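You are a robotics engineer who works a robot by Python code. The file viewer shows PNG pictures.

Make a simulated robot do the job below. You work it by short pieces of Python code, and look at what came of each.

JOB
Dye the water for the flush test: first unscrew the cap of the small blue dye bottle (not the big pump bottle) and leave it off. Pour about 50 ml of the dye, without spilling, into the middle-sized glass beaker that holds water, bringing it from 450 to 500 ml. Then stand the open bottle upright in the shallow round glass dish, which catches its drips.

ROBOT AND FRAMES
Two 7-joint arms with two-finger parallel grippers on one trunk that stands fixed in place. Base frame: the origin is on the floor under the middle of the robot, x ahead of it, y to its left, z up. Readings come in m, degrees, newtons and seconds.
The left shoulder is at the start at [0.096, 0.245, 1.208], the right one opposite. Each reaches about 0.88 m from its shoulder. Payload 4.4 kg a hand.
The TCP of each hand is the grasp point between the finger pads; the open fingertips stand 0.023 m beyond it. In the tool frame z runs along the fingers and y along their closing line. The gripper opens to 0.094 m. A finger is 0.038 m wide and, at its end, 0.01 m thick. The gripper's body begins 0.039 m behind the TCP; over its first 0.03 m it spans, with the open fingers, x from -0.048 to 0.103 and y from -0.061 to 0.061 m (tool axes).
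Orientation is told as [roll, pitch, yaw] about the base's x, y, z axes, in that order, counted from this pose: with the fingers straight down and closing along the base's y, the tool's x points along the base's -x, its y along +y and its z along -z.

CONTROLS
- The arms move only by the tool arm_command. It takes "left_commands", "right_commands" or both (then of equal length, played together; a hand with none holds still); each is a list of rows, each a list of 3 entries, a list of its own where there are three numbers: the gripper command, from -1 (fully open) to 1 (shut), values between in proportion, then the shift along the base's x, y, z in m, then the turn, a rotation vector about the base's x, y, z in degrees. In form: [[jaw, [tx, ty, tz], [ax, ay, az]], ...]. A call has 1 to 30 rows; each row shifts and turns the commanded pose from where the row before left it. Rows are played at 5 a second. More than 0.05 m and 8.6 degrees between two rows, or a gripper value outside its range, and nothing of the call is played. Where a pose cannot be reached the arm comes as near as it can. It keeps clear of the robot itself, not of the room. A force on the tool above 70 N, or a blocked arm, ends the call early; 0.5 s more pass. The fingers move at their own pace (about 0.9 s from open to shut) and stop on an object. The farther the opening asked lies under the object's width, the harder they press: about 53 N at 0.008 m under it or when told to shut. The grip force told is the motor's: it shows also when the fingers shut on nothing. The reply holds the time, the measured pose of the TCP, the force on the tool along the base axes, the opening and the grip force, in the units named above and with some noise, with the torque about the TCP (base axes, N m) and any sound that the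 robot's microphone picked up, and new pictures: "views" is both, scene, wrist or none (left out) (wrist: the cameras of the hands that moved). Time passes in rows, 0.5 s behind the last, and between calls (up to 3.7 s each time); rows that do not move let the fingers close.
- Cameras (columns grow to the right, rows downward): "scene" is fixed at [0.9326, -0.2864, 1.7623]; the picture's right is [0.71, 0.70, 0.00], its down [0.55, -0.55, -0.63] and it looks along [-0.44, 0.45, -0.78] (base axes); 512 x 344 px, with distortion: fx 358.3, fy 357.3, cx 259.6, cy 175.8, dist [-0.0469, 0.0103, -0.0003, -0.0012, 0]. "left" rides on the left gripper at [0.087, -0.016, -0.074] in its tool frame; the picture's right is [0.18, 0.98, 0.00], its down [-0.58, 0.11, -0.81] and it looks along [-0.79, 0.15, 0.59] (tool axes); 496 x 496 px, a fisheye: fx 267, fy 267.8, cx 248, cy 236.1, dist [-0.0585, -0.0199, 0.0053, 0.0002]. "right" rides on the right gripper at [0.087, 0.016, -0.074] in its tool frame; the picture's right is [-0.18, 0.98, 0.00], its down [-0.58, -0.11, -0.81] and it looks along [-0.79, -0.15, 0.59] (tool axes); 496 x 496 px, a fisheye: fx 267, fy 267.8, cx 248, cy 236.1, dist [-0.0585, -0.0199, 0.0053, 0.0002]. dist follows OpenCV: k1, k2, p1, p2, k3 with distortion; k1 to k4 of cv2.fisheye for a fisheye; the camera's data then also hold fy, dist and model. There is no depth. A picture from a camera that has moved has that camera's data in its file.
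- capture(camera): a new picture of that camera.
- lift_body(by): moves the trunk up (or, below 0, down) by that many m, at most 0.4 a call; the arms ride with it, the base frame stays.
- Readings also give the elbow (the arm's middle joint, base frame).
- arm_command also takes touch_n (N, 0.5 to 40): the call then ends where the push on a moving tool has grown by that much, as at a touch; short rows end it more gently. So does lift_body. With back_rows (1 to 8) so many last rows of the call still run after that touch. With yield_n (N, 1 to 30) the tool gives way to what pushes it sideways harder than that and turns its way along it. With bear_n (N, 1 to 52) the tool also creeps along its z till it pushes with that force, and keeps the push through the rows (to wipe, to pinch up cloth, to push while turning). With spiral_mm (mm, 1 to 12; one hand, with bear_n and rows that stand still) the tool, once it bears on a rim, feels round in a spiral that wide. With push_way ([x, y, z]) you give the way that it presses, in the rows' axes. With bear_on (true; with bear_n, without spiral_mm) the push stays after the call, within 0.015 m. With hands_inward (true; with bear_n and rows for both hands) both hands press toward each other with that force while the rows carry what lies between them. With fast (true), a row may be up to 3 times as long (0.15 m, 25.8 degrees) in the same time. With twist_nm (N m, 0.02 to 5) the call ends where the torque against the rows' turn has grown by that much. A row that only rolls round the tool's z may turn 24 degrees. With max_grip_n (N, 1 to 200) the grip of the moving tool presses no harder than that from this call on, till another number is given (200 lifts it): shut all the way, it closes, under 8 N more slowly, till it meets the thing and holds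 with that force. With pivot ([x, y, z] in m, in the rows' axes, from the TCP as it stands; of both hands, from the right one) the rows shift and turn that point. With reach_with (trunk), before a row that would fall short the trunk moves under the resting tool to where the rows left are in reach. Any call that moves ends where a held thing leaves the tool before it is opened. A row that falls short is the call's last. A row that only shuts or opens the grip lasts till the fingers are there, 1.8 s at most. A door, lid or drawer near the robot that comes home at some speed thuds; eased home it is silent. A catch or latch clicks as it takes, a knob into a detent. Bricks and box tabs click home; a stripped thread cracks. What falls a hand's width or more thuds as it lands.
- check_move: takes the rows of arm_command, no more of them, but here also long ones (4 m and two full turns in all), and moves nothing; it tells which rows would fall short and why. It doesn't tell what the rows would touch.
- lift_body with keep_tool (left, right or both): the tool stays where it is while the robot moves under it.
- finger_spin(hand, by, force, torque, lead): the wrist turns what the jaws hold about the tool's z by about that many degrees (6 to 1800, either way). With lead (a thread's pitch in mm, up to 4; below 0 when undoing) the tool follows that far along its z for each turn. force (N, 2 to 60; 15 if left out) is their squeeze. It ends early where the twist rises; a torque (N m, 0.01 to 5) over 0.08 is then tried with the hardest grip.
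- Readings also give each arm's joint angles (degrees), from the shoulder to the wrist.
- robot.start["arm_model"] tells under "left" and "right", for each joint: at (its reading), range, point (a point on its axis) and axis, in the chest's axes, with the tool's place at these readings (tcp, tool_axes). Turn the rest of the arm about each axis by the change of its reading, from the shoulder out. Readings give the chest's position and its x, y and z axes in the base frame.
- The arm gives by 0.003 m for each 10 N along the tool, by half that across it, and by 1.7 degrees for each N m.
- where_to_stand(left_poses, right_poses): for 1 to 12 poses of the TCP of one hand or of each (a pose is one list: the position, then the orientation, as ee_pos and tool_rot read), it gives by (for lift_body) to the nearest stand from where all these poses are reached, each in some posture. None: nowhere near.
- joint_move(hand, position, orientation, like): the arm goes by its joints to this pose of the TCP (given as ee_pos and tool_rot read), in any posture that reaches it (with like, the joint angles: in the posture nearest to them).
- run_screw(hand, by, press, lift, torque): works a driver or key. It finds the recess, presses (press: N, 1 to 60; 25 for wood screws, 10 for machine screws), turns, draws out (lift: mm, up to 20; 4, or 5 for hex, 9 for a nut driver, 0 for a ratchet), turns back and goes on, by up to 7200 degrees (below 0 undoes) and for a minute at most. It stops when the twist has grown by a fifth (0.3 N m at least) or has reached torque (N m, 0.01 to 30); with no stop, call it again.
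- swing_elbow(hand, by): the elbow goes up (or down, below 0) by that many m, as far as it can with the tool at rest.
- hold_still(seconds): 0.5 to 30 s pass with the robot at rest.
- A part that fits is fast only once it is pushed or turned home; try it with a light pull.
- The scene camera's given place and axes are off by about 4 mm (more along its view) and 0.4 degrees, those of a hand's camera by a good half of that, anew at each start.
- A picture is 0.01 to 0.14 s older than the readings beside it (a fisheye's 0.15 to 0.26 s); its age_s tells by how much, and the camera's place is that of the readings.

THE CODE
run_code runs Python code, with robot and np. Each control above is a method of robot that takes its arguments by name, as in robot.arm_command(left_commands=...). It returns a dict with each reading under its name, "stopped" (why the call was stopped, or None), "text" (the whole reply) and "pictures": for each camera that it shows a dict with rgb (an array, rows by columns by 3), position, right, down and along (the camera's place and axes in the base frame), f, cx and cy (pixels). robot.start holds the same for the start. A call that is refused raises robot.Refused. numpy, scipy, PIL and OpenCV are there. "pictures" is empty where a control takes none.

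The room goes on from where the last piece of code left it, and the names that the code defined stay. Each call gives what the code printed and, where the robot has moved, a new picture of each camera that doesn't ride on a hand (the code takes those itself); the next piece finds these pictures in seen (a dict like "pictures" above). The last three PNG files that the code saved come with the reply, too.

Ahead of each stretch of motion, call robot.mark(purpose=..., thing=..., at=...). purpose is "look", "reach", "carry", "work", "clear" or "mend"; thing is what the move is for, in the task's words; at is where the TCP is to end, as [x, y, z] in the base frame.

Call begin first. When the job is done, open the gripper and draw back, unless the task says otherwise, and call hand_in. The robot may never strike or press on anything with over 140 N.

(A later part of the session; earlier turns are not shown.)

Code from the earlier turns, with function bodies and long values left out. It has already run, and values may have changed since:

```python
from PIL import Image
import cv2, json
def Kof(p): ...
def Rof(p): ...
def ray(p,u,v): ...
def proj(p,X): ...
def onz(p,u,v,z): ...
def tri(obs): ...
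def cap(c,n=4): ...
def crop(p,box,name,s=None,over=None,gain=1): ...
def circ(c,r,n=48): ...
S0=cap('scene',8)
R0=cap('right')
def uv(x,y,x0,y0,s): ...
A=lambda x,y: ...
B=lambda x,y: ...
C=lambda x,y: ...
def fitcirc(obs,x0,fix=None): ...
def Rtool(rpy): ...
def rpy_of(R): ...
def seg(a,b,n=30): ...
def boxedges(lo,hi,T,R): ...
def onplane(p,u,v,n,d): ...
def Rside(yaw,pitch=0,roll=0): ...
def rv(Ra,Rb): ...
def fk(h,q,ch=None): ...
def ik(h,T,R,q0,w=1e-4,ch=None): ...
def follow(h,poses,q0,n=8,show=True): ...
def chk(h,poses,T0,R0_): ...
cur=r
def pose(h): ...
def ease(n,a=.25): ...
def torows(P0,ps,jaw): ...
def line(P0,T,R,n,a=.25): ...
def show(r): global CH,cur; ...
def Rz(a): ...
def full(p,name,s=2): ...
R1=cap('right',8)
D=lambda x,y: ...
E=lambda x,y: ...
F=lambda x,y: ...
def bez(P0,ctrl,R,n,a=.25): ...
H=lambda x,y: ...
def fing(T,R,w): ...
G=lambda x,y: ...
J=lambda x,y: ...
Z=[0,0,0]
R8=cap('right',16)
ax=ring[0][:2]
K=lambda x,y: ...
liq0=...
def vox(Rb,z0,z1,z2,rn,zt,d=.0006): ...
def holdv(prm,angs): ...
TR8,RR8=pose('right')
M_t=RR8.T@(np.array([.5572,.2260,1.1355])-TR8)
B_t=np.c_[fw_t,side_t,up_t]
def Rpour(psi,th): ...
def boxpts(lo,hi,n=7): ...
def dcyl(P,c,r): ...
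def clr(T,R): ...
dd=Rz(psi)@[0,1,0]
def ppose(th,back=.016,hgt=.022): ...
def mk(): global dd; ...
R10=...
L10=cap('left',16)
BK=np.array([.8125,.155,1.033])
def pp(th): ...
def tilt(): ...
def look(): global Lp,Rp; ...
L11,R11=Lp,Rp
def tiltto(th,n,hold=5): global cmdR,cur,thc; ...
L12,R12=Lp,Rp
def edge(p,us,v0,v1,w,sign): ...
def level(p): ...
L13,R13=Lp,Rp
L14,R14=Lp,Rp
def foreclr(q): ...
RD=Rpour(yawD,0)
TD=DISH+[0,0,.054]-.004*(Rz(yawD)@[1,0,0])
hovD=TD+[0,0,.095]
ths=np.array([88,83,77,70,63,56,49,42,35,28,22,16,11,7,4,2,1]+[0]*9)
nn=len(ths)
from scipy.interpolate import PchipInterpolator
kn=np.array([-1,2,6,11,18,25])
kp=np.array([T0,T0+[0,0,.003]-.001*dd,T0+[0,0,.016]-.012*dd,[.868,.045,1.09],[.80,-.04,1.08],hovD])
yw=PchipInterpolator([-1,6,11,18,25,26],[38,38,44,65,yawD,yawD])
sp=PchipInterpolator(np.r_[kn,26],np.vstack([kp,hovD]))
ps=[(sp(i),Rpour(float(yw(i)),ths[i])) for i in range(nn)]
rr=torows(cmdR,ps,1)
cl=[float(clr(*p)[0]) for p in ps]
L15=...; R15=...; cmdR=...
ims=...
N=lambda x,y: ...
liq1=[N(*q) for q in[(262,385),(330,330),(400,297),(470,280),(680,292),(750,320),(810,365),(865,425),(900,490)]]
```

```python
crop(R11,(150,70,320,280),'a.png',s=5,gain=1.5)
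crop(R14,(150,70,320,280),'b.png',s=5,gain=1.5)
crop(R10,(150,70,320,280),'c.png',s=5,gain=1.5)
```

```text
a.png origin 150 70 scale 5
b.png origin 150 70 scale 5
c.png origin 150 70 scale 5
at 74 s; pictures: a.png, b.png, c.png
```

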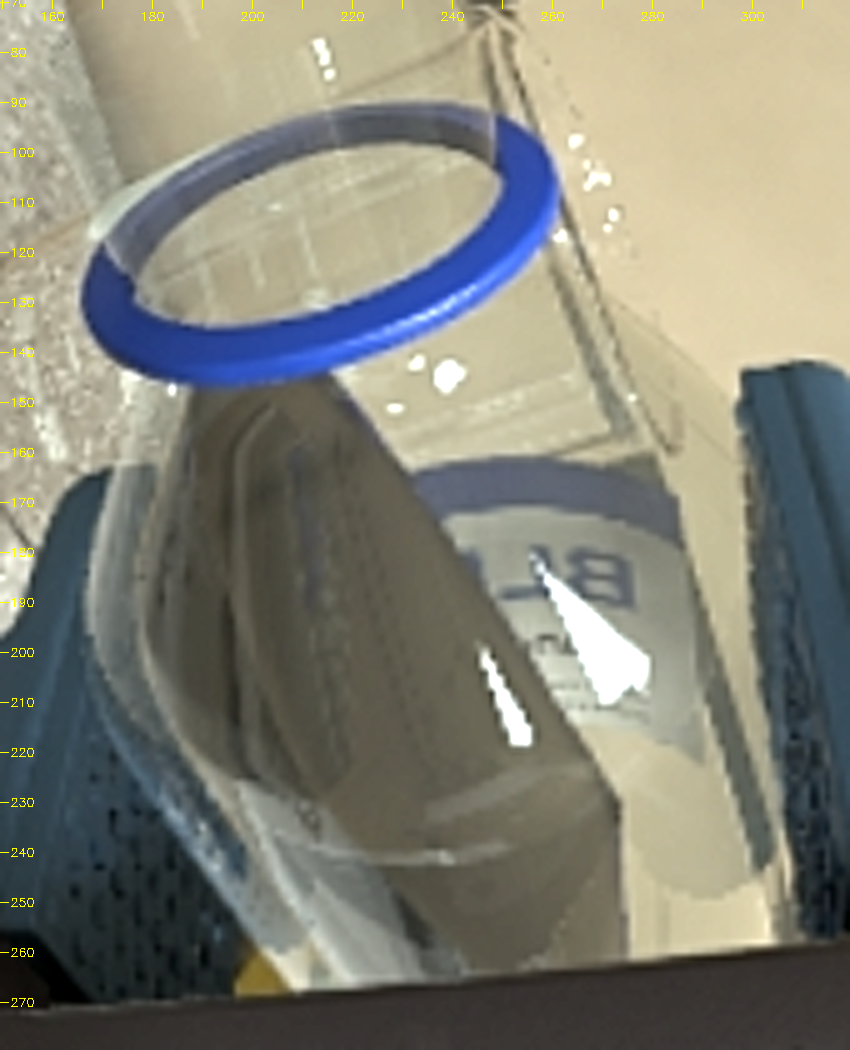

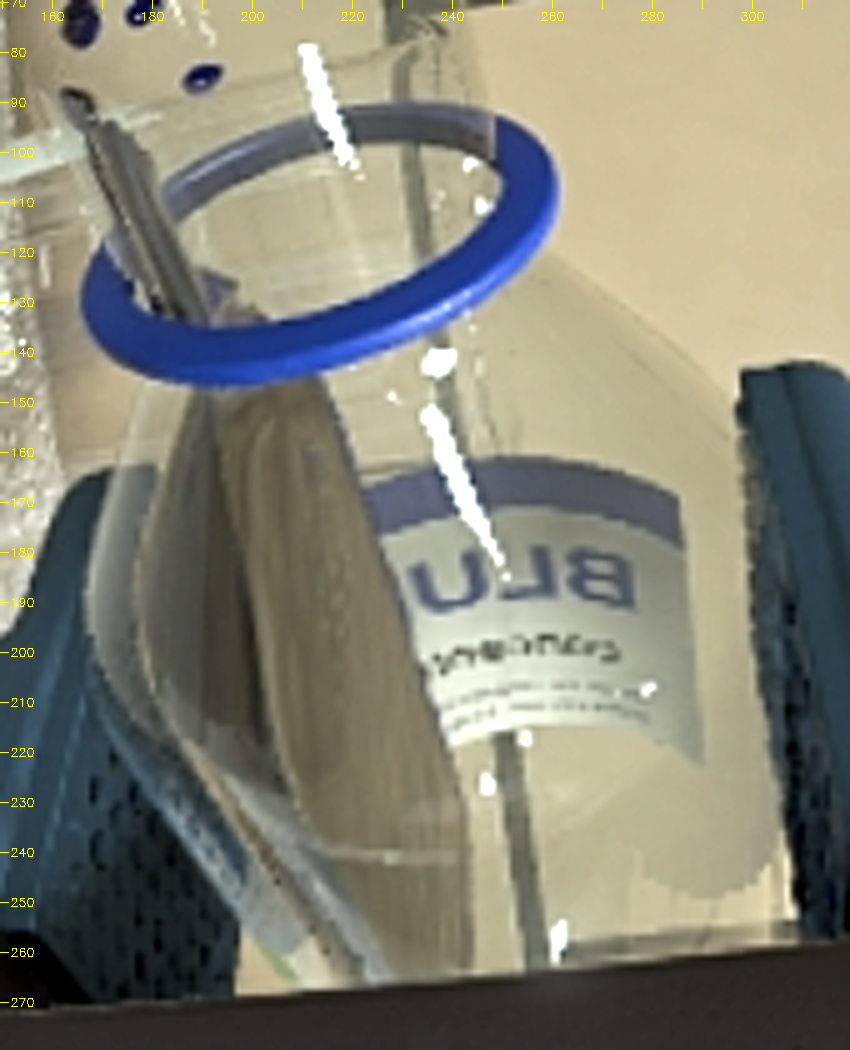

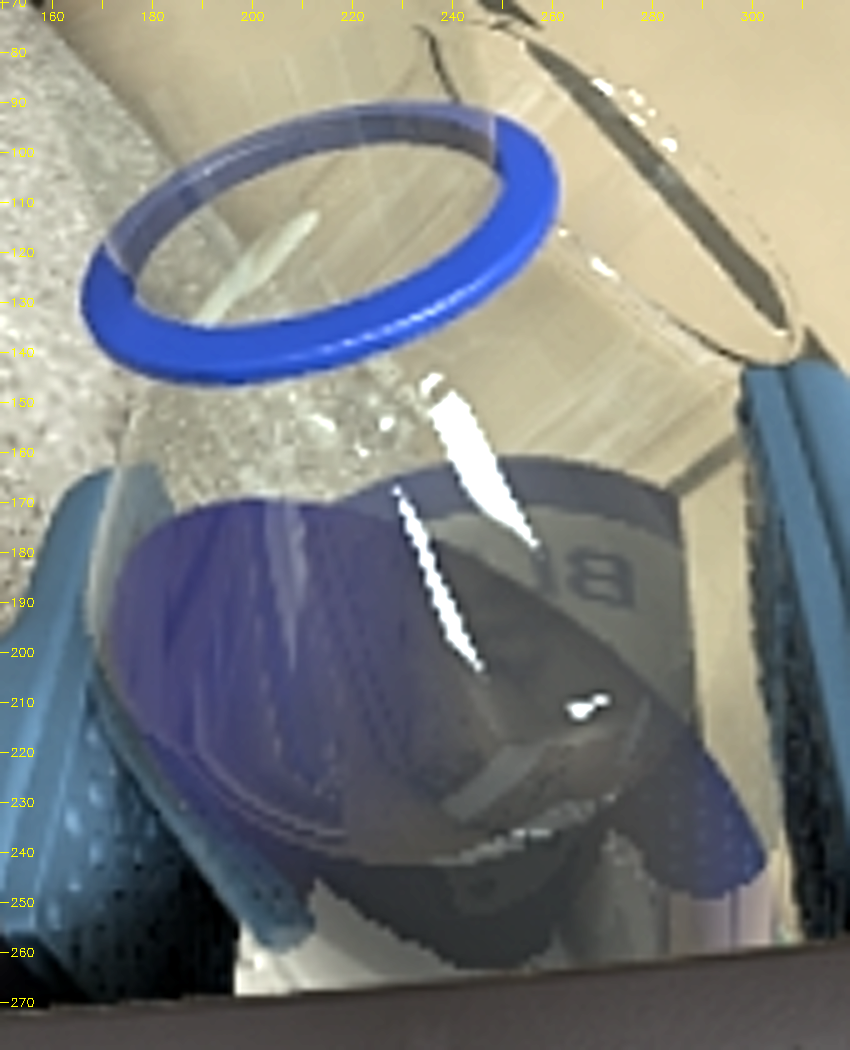

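```python
Q=lambda x,y:uv(x,y,150,70,5)
Bw=RR8@B_t
def cylpt(u,v,r,axy):
    o=Bw.T@(R8['position']-np.r_[axy,1.1361]);d=Bw.T@ray(R8,u,v)
    a=d[:2]@d[:2];b=o[:2]@d[:2];c=o[:2]@o[:2]-r*r;t=(-b+np.sqrt(b*b-a*c))/a;return o+t*d
for r_,axy in[(.0238,ax),(.0252,ax+[.0003,.002])]:
    zb=cylpt(*Q(620,800),r_,axy)[2];print('r',r_,'inner bottom',zb,cylpt(*Q(465,810),r_,axy)[2])
    X,Zz,dv=vox(r_,zb,-.047,-.022,.0098,0)
    for nm,th,pts in[('up0',0,liq0[2:8]),('50',50,[Q(330,505),Q(420,535),Q(540,600),Q(690,725)]),('77',77,[Q(420,485),Q(490,595),Q(570,720),Q(615,793)]),('90.8',90.8,[Q(365,490),Q(400,600),Q(440,725),Q(462,800)]),('up1',0,liq1[1:7])]:
        a=np.radians(th);hs=[(lambda p:p[2]*np.cos(a)-p[1]*np.sin(a))(cylpt(*q,r_,axy)) for q in pts]
        print(nm,np.round(hs,4),round(((Zz*np.cos(a)-X*np.sin(a))<np.mean(hs)).sum()*dv,1))
```

```text
r 0.0238 inner bottom -0.11502818635855613 -0.11166571256768104
up0 [-0.0722 -0.0724 -0.0729 -0.0728 -0.0731 -0.0742] 74.7
50 [-0.0465 -0.0469 -0.0472 -0.046 ] 75.5
77 [-0.0177 -0.0182 -0.0183 -0.0181] 65.1
90.8 [-0.0082 -0.0084 -0.0086 -0.009 ] 34.7
up1 [-0.0887 -0.0889 -0.0894 -0.0902 -0.0901 -0.0905] 44.8
r 0.0252 inner bottom -0.12018880568767146 -0.1166775552884575
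up0 [-0.0759 -0.076  -0.0764 -0.0764 -0.0768 -0.0783] 87.4
50 [-0.0489 -0.0492 -0.0495 -0.0485] 87.7
77 [-0.0186 -0.0191 -0.0192 -0.0191] 76.7
90.8 [-0.0086 -0.0087 -0.009  -0.0094] 41.9
up1 [-0.0929 -0.0931 -0.0935 -0.0945 -0.0945 -0.0953] 52.7
at 74 s; pictures: none, as the robot has not moved
```

```python
thf=PchipInterpolator(np.arange(-1,26),np.r_[90.9,ths])
ss=25-(25-1)*ease(29,.2)
back=[(sp(s),Rpour(float(yw(s)),float(thf(s)))) for s in ss]
rr=torows(cmdR,back,1)
fin=line(back[-1],*pp(92.8),12,.4)
print(min(clr(*p)[0] for p in back+fin),max(np.linalg.norm(x[2]) for x in rr))
q=follow('right',back[1::3]+[fin[-1]],cur['right_joint angles'],3,show=False);print(q.round())
t=robot.check_move(right_commands=torows(cmdR,back+[fin[-1]],1))['text'];print(t)
if 'every' in t:
    robot.mark(purpose='work',thing='pour dye into the middle-sized glass beaker, up to 500 ml',at=[float(x) for x in fin[-1][0]])
    show(robot.arm_command(right_commands=rr));cmdR=back[-1];print(tilt())
    if cur['stopped'] is None and np.linalg.norm(tilt()[1][:2]-BK[:2])<.02:
        show(robot.arm_command(right_commands=torows(cmdR,fin+[fin[-1]]*12,1)));cmdR=fin[-1];thc=92.8;print(tilt())
        for i in range(3): print(level(cap('left',6)))
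    look();L16,R16=Lp,Rp;print(level(L16))
```

```text
0.0087 7.371200138941682
[  67.    1.  -17.   51. -148.   12. -102.]
every row is in reach
stopped: None
t: 79.8
left_ee_pos: [0.6225, 0.2928, 1.0488]
left_tool_rot: [0.2, -37.9, -36.3]
left_force: [-0.8, -0.4, -0.3]
left_ft_torque: [-0.02, 0.02, 0.0]
left_grip_width: 0.0841
left_grasp_force: 0.1
left_joint angles: [-56.7, 139.6, 46.3, 106.8, 106.6, -15.5, 5.7]
left_elbow: [0.2997, 0.5014, 1.3741]
right_ee_pos: [0.8645, 0.0912, 1.0705]
right_tool_rot: [89.7, 7.1, -56.7]
right_force: [-0.1, 0.9, -1.0]
right_ft_torque: [-0.02, -0.03, 0.0]
right_grip_width: 0.0531
right_grasp_force: 39.8
right_joint angles: [67.0, 0.1, -13.5, 51.4, -146.7, 13.7, -97.2]
right_elbow: [0.4263, -0.1601, 1.0249]
right joints allow a turn about the tool's z of: [40.0, -110.0]
trunk travel left (down, up): [-0.221, 0.168]
chest position: [0.0722, 0.0005, 1.2127]
chest axes: [[0.9863, 0.0, -0.1649], [0.0, 1.0, -0.0001], [0.1649, 0.0001, 0.9863]]
(np.float64(82.80928603294858), array([0.8198, 0.1466, 1.0673]))
stopped: None
t: 85.0
left_ee_pos: [0.6225, 0.2927, 1.0488]
left_tool_rot: [0.2, -37.9, -36.4]
left_force: [0.2, 0.2, 0.0]
left_mean force: [-0.12, -0.02, -0.05]
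left_ft_torque: [-0.01, -0.02, 0.03]
left_grip_width: 0.0841
left_grasp_force: 0.1
left_joint angles: [-56.7, 139.6, 46.3, 106.8, 106.6, -15.5, 5.7]
left_elbow: [0.2997, 0.5014, 1.3741]
right_ee_pos: [0.8624, 0.0916, 1.0689]
right_tool_rot: [90.7, -2.8, -56.7]
right_force: [-0.2, 1.3, -1.2]
right_mean force: [-0.14, -0.08, -0.87]
right_ft_torque: [-0.01, -0.01, 0.03]
right_grip_width: 0.053
right_grasp_force: 39.8
right_joint angles: [67.3, 1.5, -17.3, 51.1, -149.3, 11.1, -100.9]
right_elbow: [0.4295, -0.1674, 1.0257]
right joints allow a turn about the tool's z of: [60.0, -90.0]
trunk travel left (down, up): [-0.221, 0.168]
chest position: [0.0722, 0.0004, 1.2127]
chest axes: [[0.9863, 0.0, -0.1649], [0.0, 1.0, 0.0], [0.1649, 0.0, 0.9863]]
(np.float64(92.75780279964252), array([0.8188, 0.1458, 1.0534]))
[188.4  183.66 197.05 225.79   0.34]
[188.49 183.67 197.18 225.78   0.32]
[188.48 183.65 197.15 225.79   0.28]
a.png origin 175 105 scale 7
[188.48 183.66 197.17 225.79   0.31]
at 89 s; pictures: scene, a.png, b.png
```

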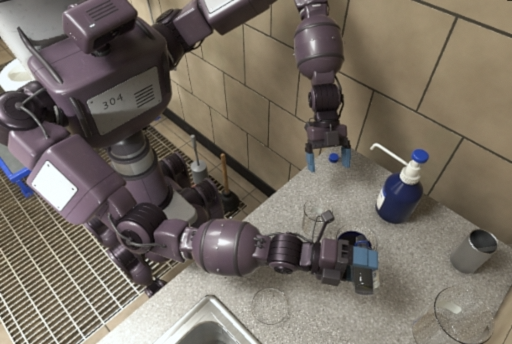

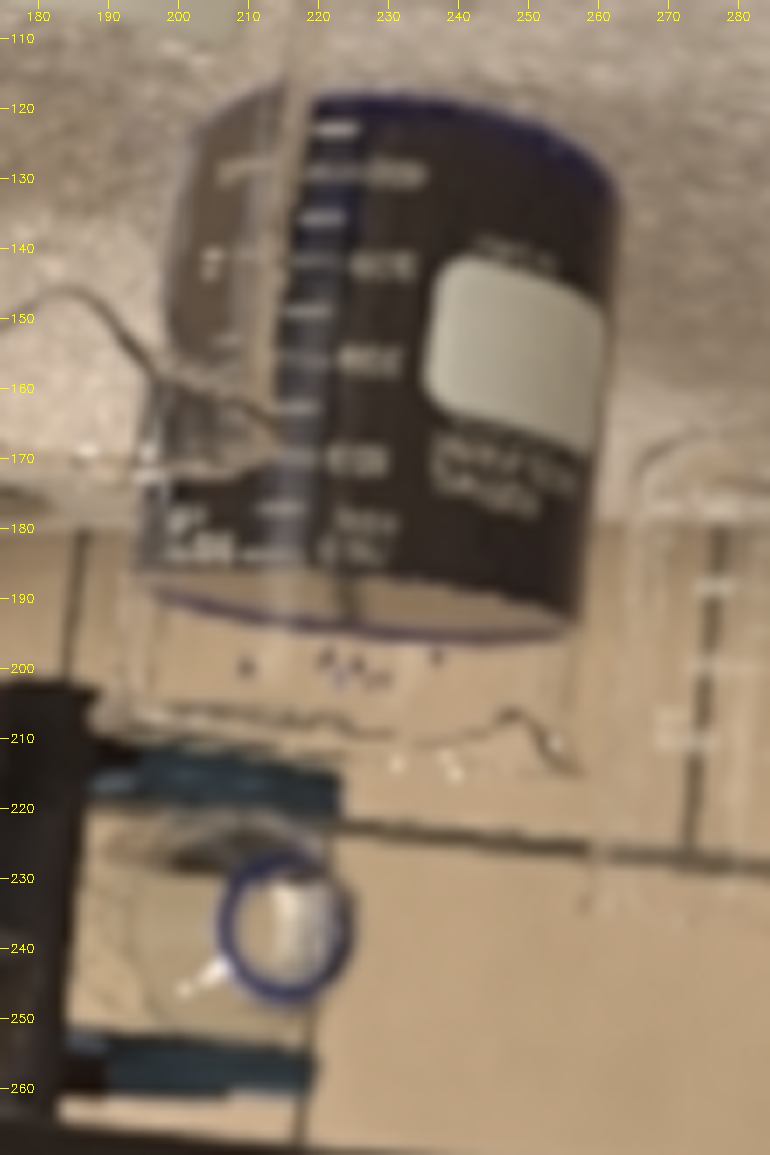

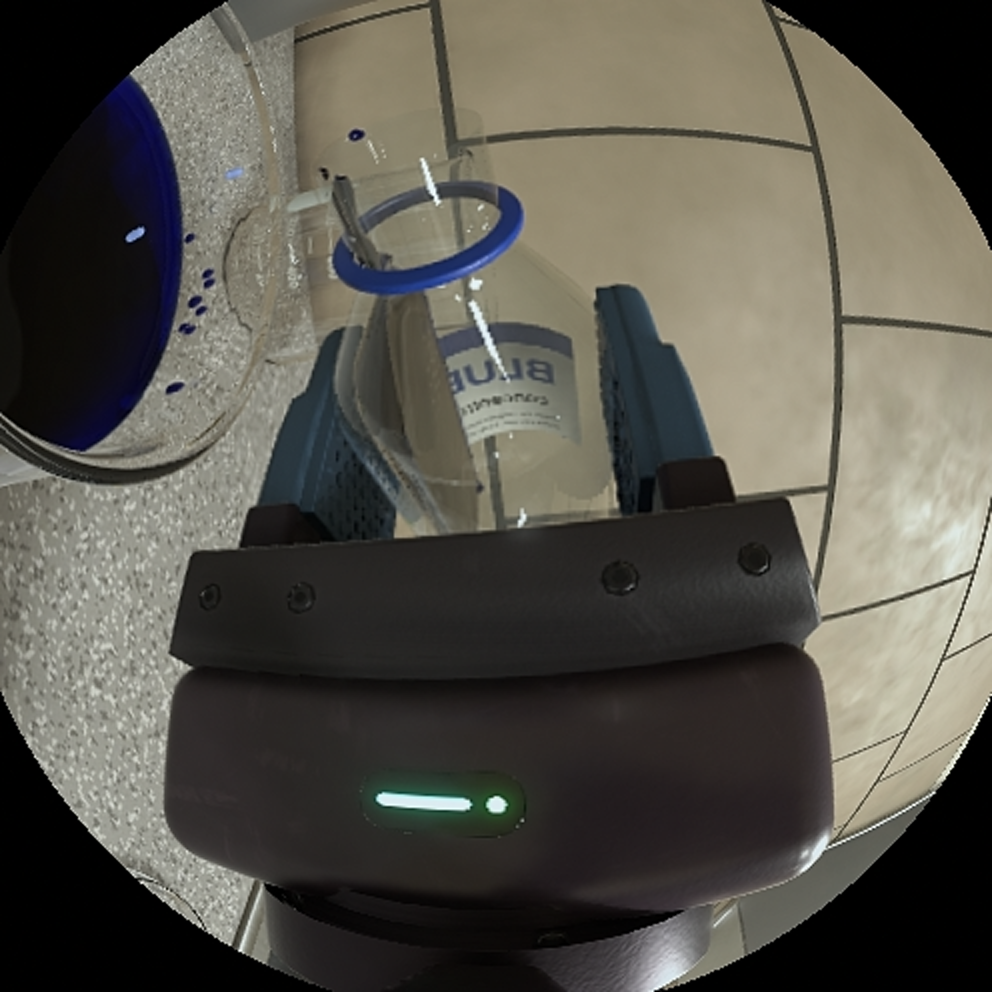

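```python
ps=[pp(91)]+[(sp(i),Rpour(float(yw(i)),ths[i])) for i in range(nn)];rr=torows(cmdR,ps,1)
robot.mark(purpose='carry',thing='small blue dye bottle',at=[float(x) for x in TD])
show(robot.arm_command(right_commands=rr));cmdR=ps[-1]
print(foreclr(cur['right_joint angles']))
look();L17,R17=Lp,cap('right',12);print(level(L17));crop(R17,(190,170,320,280),'b.png',s=8,gain=1.6)
crop(R12,(50,420,150,496),'c.png',over=[circ([.748,-.065,.926],.044,90)])
```

```text
stopped: None
t: 94.8
left_ee_pos: [0.6224, 0.2929, 1.0489]
left_tool_rot: [0.2, -37.9, -36.3]
left_force: [0.2, -0.2, -0.2]
left_ft_torque: [0.01, -0.01, 0.02]
left_grip_width: 0.0841
left_grasp_force: 0.1
left_joint angles: [-56.8, 139.7, 46.3, 106.8, 106.6, -15.5, 5.6]
left_elbow: [0.2997, 0.5014, 1.3741]
right_ee_pos: [0.7472, -0.0671, 1.0623]
right_tool_rot: [-0.3, 85.4, -102.8]
right_force: [0.1, 0.0, -0.5]
right_ft_torque: [-0.04, 0.01, -0.01]
right_grip_width: 0.053
right_grasp_force: 40.0
right_joint angles: [53.8, 2.7, 17.0, 72.8, -104.2, 82.6, -64.2]
right_elbow: [0.3858, -0.2176, 0.9579]
right joints allow a turn about the tool's z of: [110.0, -100.0]
trunk travel left (down, up): [-0.221, 0.168]
chest position: [0.0718, 0.0005, 1.2132]
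chest axes: [[0.9865, 0.0, -0.1636], [0.0, 1.0, -0.0001], [0.1636, 0.0001, 0.9865]]
0.037
a.png origin 175 105 scale 7
[186.75 182.56 195.89 225.77   0.24]
b.png origin 190 170 scale 8
c.png origin 50 420 scale 11
at 95 s; pictures: scene, a.png, b.png, c.png
```

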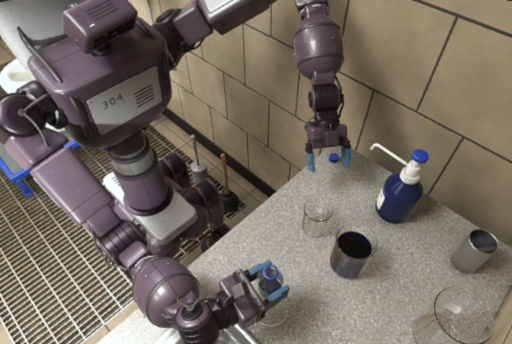

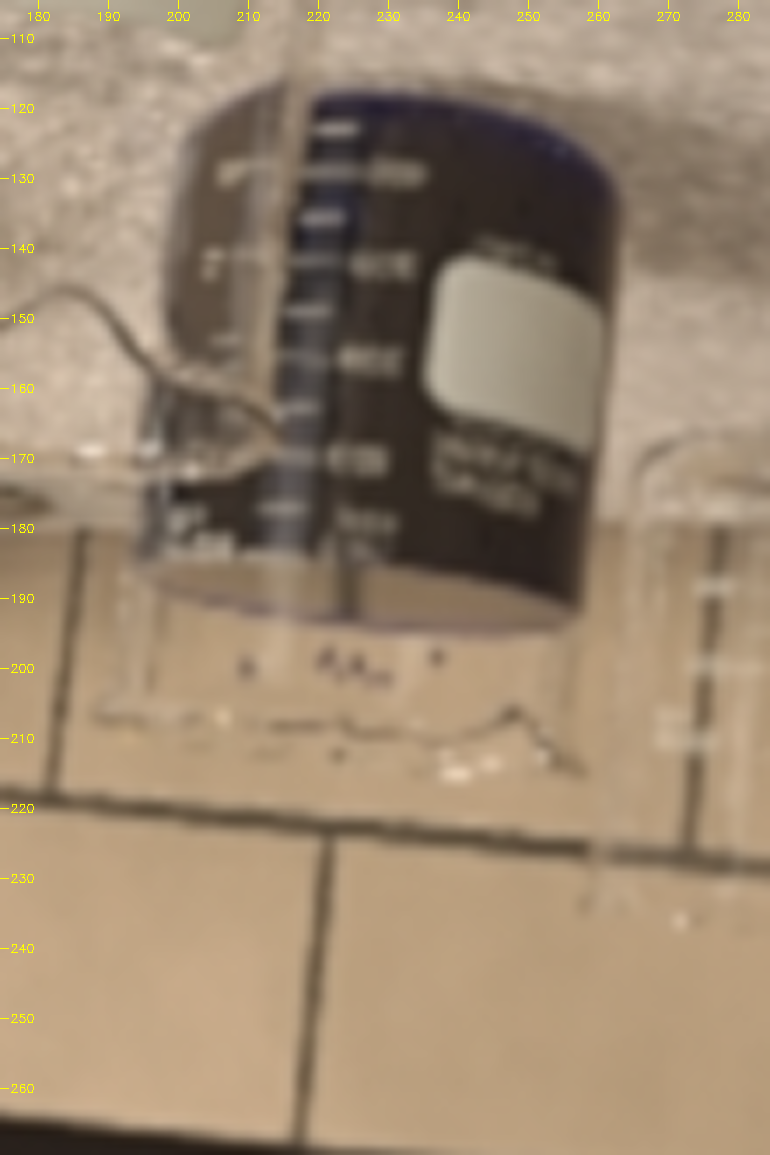

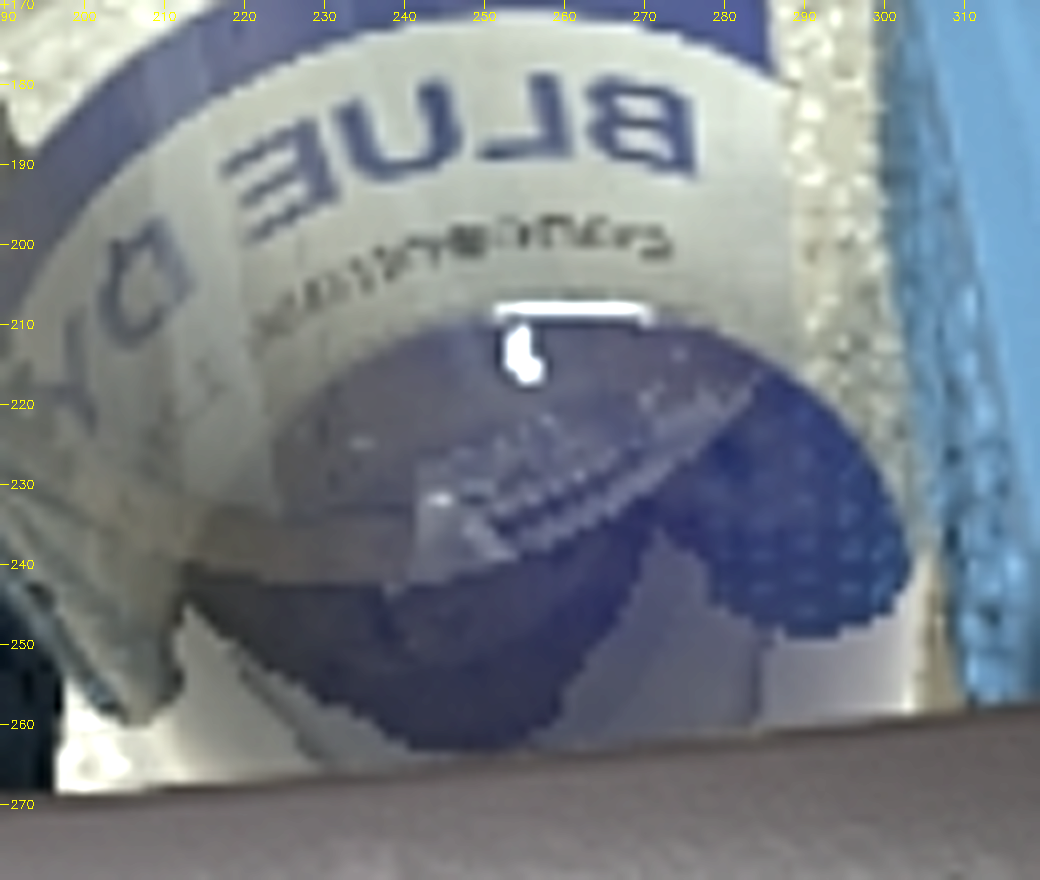

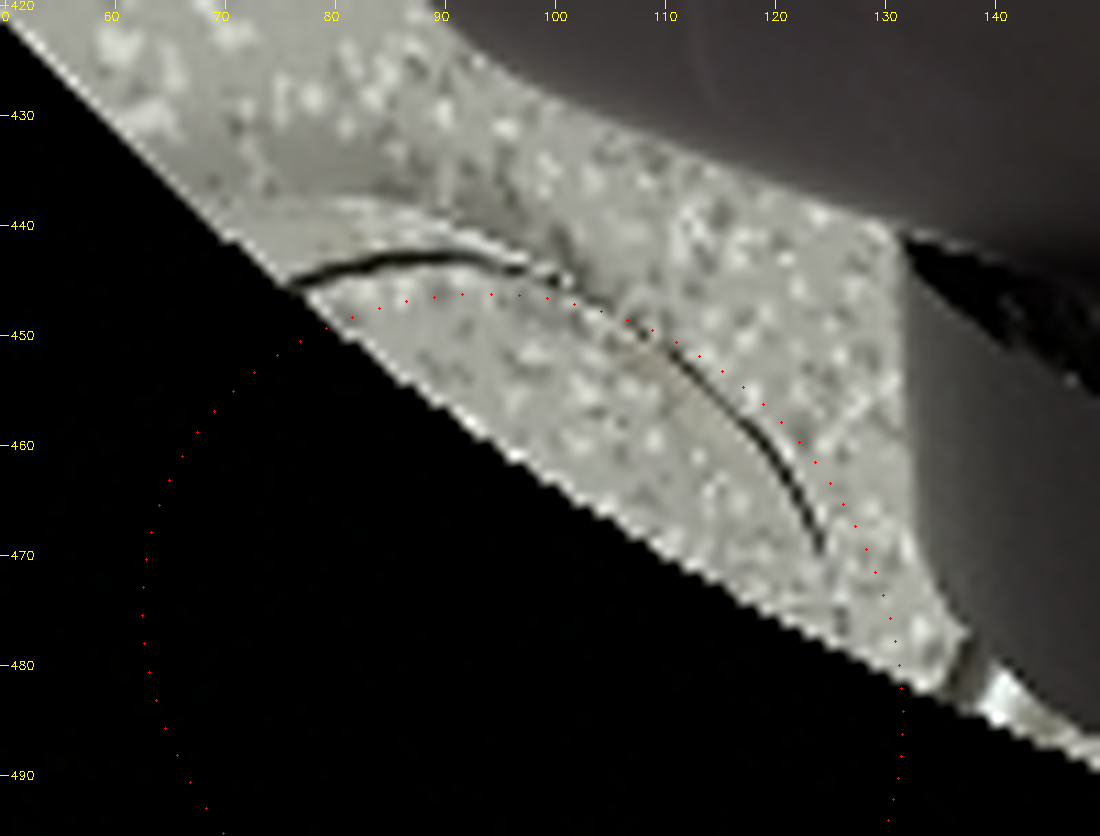

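```python
W=lambda x,y:uv(x,y,50,420,11)
d12=(R12,[W(*q) for q in[(300,283),(370,263),(440,256),(520,271),(630,325),(700,380),(770,450),(820,545)]])
dS=(S0,[A(182,823),A(110,850),A(73,910),A(260,857),A(289,920)])
d1=(R1,[uv(x,y,0,0,2) for x,y in[(980,529),(955,545),(948,590),(957,635),(980,658)]])
d0=(R0,[C(227,470),C(130,552),C(55,505),C(190,530)])
for o in([d12,dS],[d12,d1],[d12,dS,d1,d0],[dS,d1]): print(fitcirc(o,[.748,-.065,.925,.044]))
ov=[circ([.748,-.064,.925],.044,60)]
crop(R1,(440,240,496,350),'a.png',over=ov);crop(L10,(75,115,150,165),'b.png',over=ov,gain=1.5)
S17=cap('scene',8);T,R=pose('right')
crop(S17,(225,245,315,344),'c.png',over=ov+[circ(T+R@M_t-[0,0,.016],.0145)])
```

```text
(array([ 0.7478, -0.0649,  0.9195,  0.0441]), array([-0.2,  0.2,  0.7,  0.5, -0.3, -0.5,  0.4,  0.4,  0.8, -0.2, -0.4,  0.1, -1.5]))
(array([ 0.747 , -0.0644,  0.9197,  0.0448]), array([-0.6, -0.1,  0.5,  0.4, -0.2, -0.5,  0.4,  0.4, -0.9,  1. , -0.3,  0.5, -0.6]))
(array([ 0.7477, -0.0659,  0.9181,  0.0445]), array([-0.6, -0.1,  0.4,  0.3, -0.3, -0.4,  0.6,  0.8,  1.6, -0.2, -1.3,  1.2, -0.8,  1. ,  2.4,  0.2,  0.3, -1.3, -2.4,  1.4,  0.8, -3.6]))
(array([ 0.7468, -0.0637,  0.9184,  0.0436]), array([ 0.2, -0.5, -0. , -0.2, -1.1,  0.6,  1.2, -0.8,  0.3,  0.3]))
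a.png origin 440 240 scale 10
b.png origin 75 115 scale 14
c.png origin 225 245 scale 11
at 95 s; pictures: a.png, b.png, c.png
```

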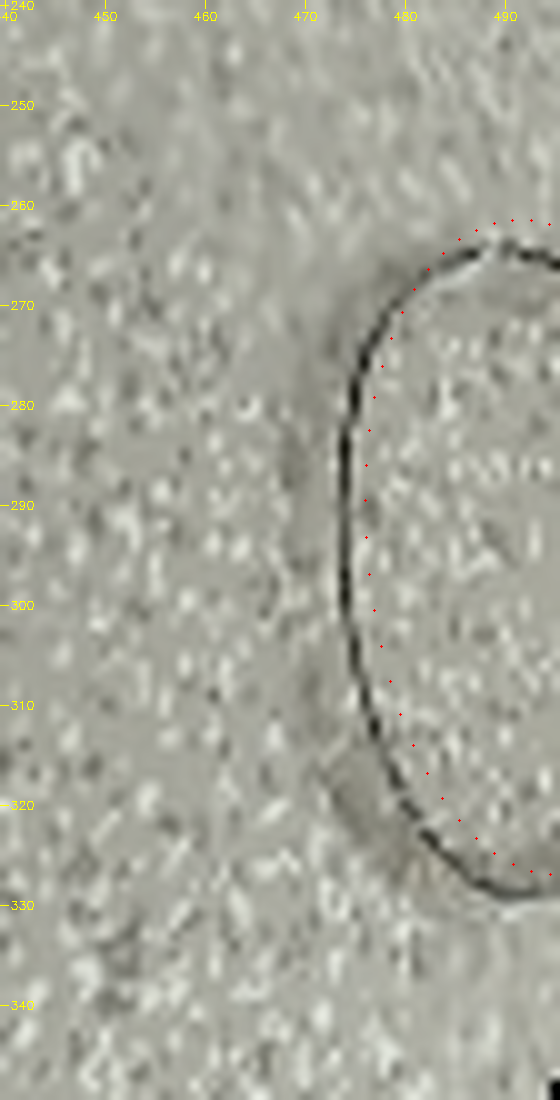

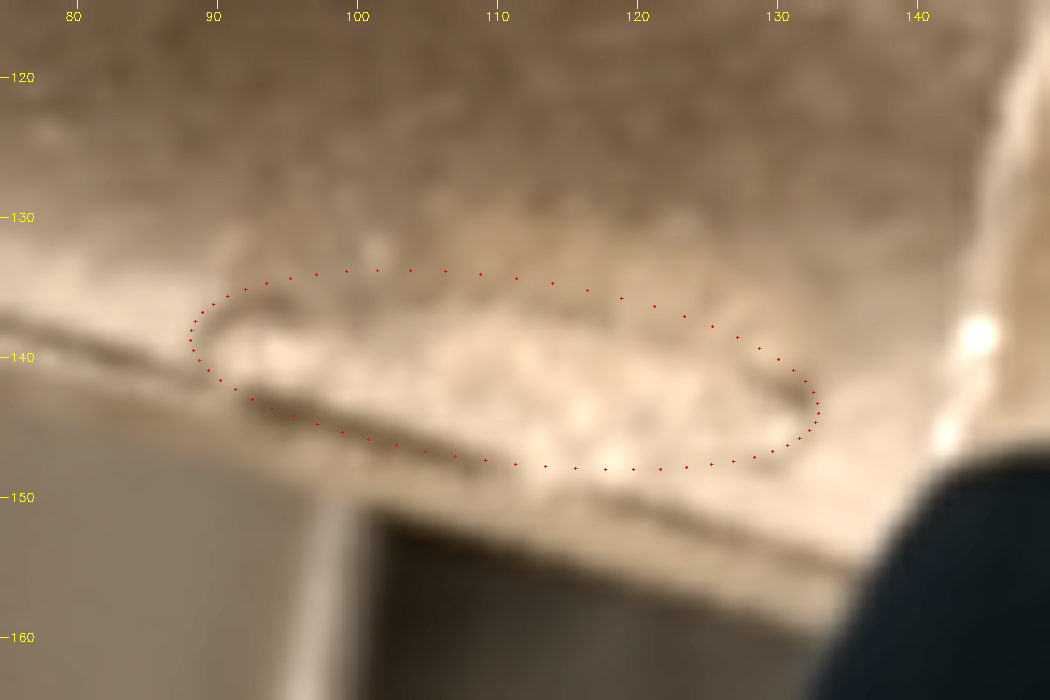

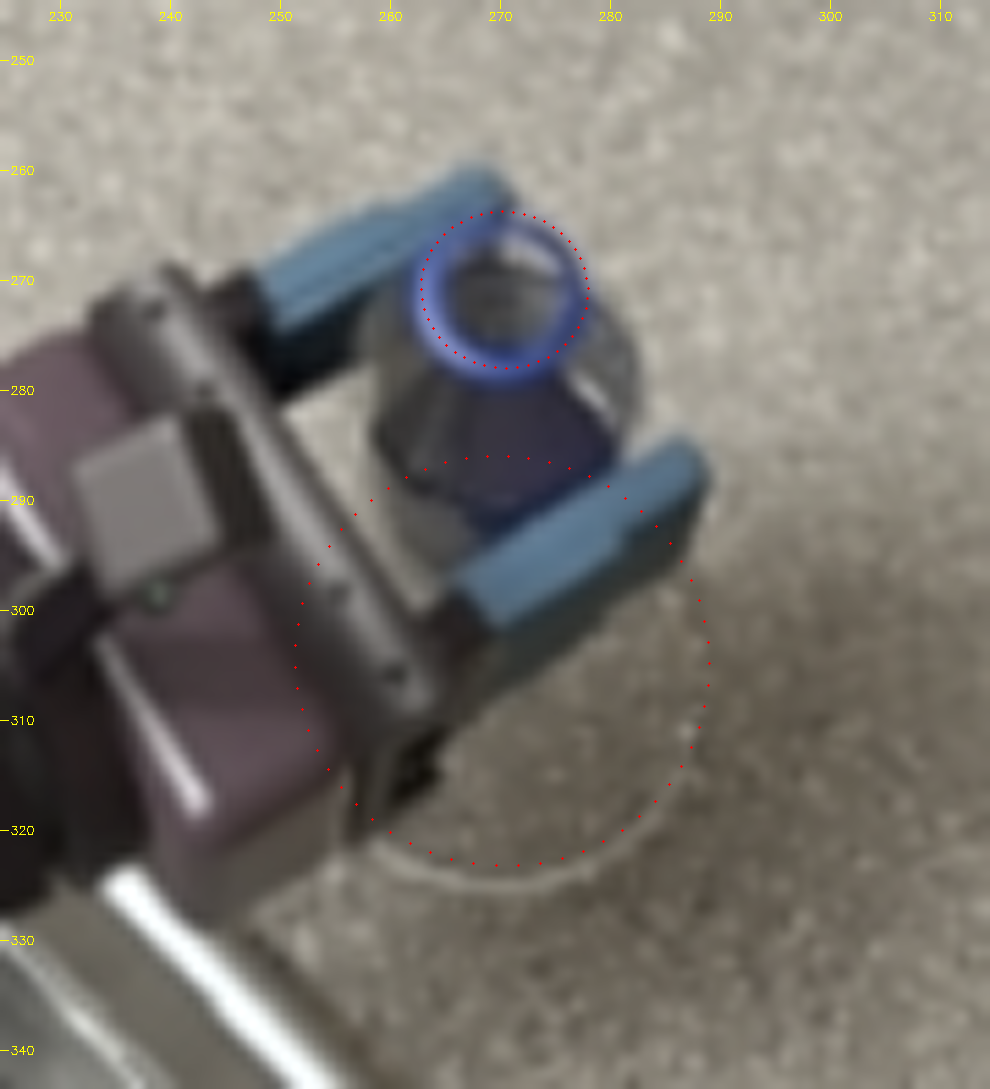

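```python
show(robot.swing_elbow(hand='right',by=.16))
PR=pose('right');TD=np.array([.7472,-.068,.967])
q=follow('right',[(TD,RD)],cur['right_joint angles'],5);print(foreclr(q))
if foreclr(q)>.018:
    ps=line(PR,TD+[0,0,.022],RD,9,.4)
    show(robot.arm_command(right_commands=torows(PR,ps,1)));print(foreclr(cur['right_joint angles']))
    S18=cap('scene',8);T,R=pose('right');L18=cap('left',8);R18=cap('right')
    crop(S18,(215,255,305,344),'a.png',over=[circ(T+R@M_t-[0,0,.143],.027)]);crop(L18,(30,100,170,220),'b.png');full(R18,'c.png')
```

```text
stopped: None
t: 97.5
left_ee_pos: [0.6223, 0.2927, 1.0489]
left_tool_rot: [0.2, -37.9, -36.3]
left_force: [0.1, -1.3, 0.6]
left_ft_torque: [0.0, 0.0, -0.03]
left_grip_width: 0.0841
left_grasp_force: 0.1
left_joint angles: [-57.0, 139.8, 46.3, 106.7, 106.7, -15.4, 5.6]
left_elbow: [0.3013, 0.5017, 1.3746]
right_ee_pos: [0.7475, -0.0686, 1.0622]
right_tool_rot: [-0.1, 85.3, -102.6]
right_force: [0.0, -0.4, -0.4]
right_ft_torque: [0.03, 0.01, 0.01]
right_grip_width: 0.053
right_grasp_force: 39.1
right_joint angles: [70.4, 46.3, -61.3, 73.4, -14.8, 38.0, -93.3]
right_elbow: [0.4294, -0.4222, 1.1176]
trunk travel left (down, up): [-0.221, 0.168]
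chest position: [0.0717, -0.0003, 1.2125]
chest axes: [[0.9867, 0.0, -0.1624], [0.0, 1.0, -0.0001], [0.1624, 0.0001, 0.9867]]
[ 0.747 -0.068  0.967] [  64.   39.  -60.   63.  -15.   44. -103.] err 0.0 elbow [ 0.421 -0.392  1.063] ymax -0.392
0.021
stopped: None
t: 99.5
left_ee_pos: [0.6226, 0.2927, 1.0486]
left_tool_rot: [0.2, -37.8, -36.3]
left_force: [0.7, -0.3, 0.5]
left_ft_torque: [-0.03, 0.02, -0.01]
left_grip_width: 0.0841
left_grasp_force: 0.1
left_joint angles: [-56.8, 139.6, 46.3, 106.8, 106.6, -15.5, 5.7]
left_elbow: [0.2952, 0.5013, 1.372]
right_ee_pos: [0.7473, -0.069, 0.9888]
right_tool_rot: [-0.7, 85.3, -102.5]
right_force: [-0.1, -0.1, -0.3]
right_ft_torque: [0.04, -0.01, -0.02]
right_grip_width: 0.053
right_grasp_force: 39.6
right_joint angles: [65.6, 41.2, -60.7, 66.5, -14.9, 42.0, -100.5]
right_elbow: [0.4216, -0.4014, 1.0766]
right joints allow a turn about the tool's z of: [310.0, -90.0]
trunk travel left (down, up): [-0.221, 0.168]
chest position: [0.0726, -0.0001, 1.2123]
chest axes: [[0.9864, 0.0, -0.1645], [0.0, 1.0, 0.0], [0.1645, 0.0, 0.9864]]
0.043
a.png origin 215 255 scale 12
b.png origin 30 100 scale 7
at 100 s; pictures: scene, a.png, b.png, c.png
```

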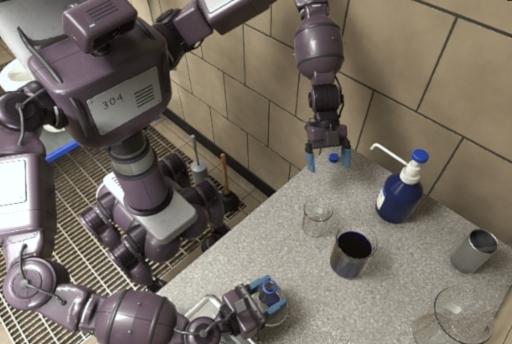

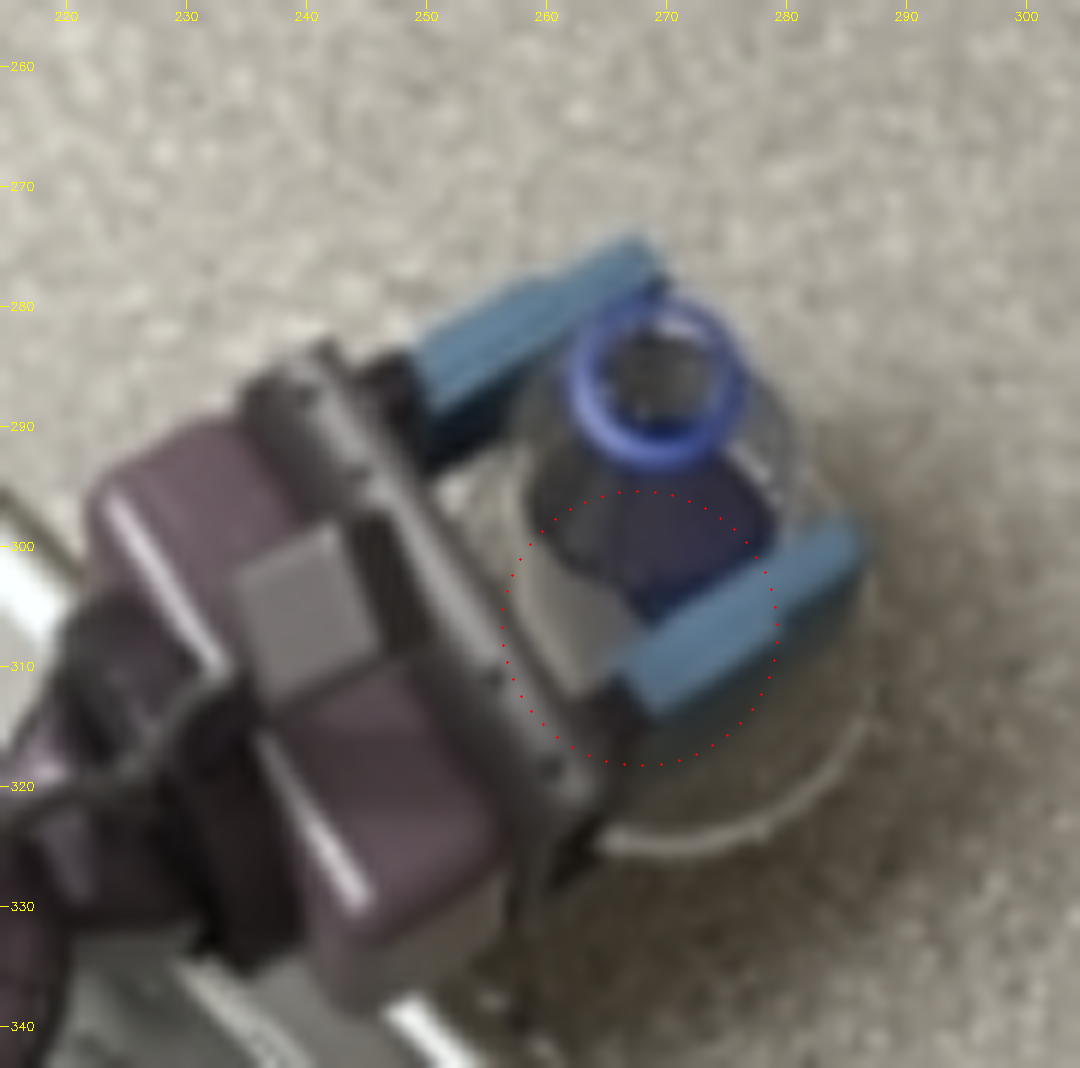

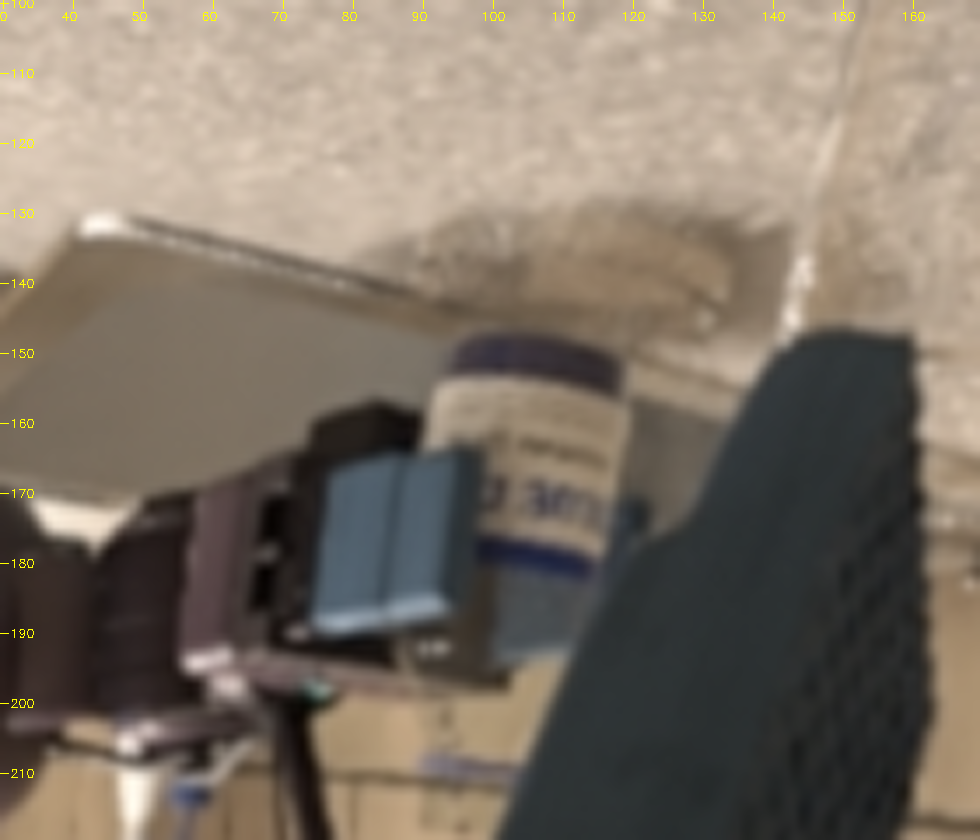

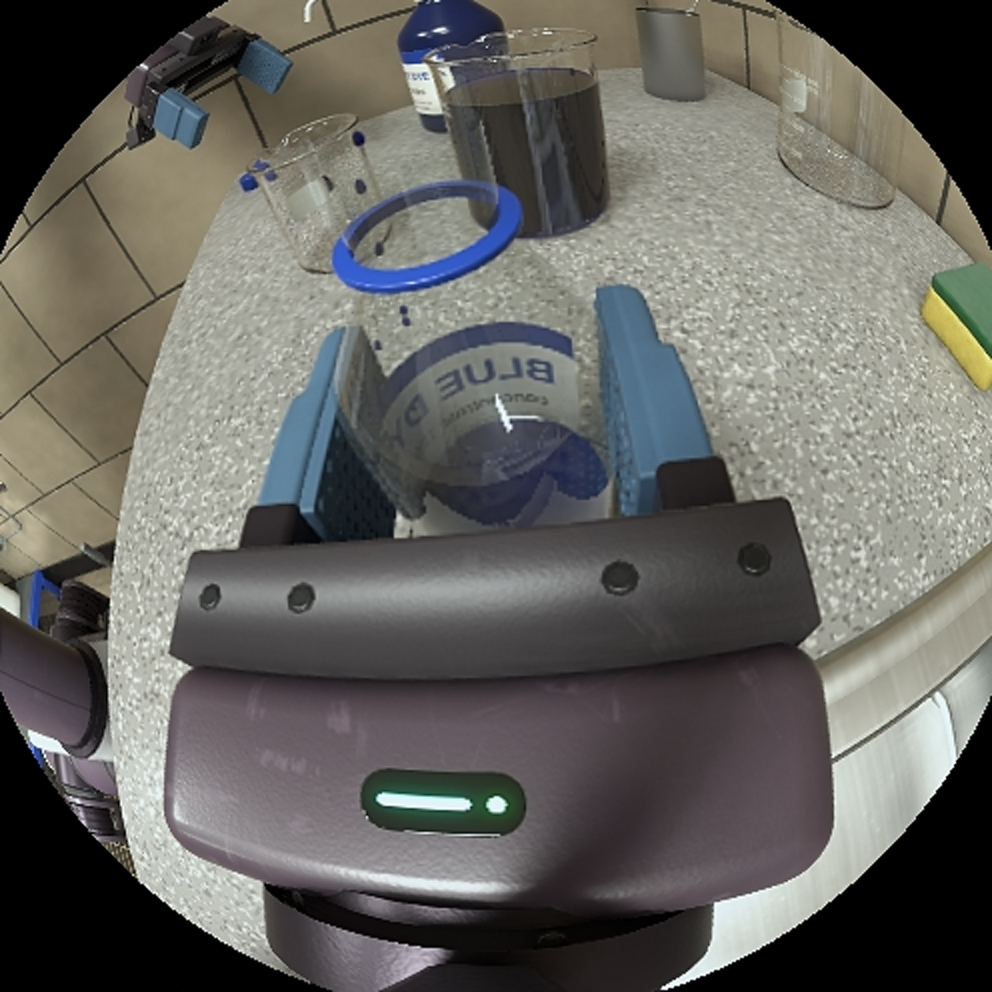

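```python
show(robot.arm_command(right_commands=[[1,[0,.0001,-d],Z] for d in(.004,.004,.004,.003,.003,.002,.002,.0015,.0015,.0015,.0015)],touch_n=3))
L19=cap('left',8);R19=cap('right');crop(L19,(30,100,170,220),'b.png');full(R19,'c.png')
```

```text
stopped: stopped in row 9 (right hand): the force on the tool changed by as much as was asked; the commanded pose now lies on the row's line, as far along as the tool got
t: 101.8
left_ee_pos: [0.6224, 0.2927, 1.0487]
left_tool_rot: [0.2, -37.8, -36.3]
left_force: [-0.7, -0.9, 0.3]
left_ft_torque: [-0.01, -0.03, -0.05]
left_grip_width: 0.0841
left_grasp_force: 0.1
left_joint angles: [-56.8, 139.6, 46.3, 106.8, 106.6, -15.5, 5.7]
left_elbow: [0.2952, 0.5013, 1.372]
right_ee_pos: [0.7467, -0.068, 0.9683]
right_tool_rot: [0.1, 85.3, -101.7]
right_force: [0.3, -0.1, 0.5]
right_ft_torque: [-0.04, -0.03, -0.02]
right_grip_width: 0.053
right_grasp_force: 39.7
right_joint angles: [64.2, 39.4, -60.1, 64.1, -15.4, 43.2, -102.3]
right_elbow: [0.42, -0.3943, 1.0642]
right joints allow a turn about the tool's z of: [310.0, -90.0]
trunk travel left (down, up): [-0.221, 0.168]
chest position: [0.0724, -0.0001, 1.2123]
chest axes: [[0.9864, 0.0, -0.1643], [0.0, 1.0, 0.0], [0.1643, 0.0, 0.9864]]
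stopped in row 9 (right hand): the force on the tool changed by as much as was asked; the commanded pose now lies on the row's line, as far along as the tool got
b.png origin 30 100 scale 7
at 102 s; pictures: scene, b.png, c.png
```

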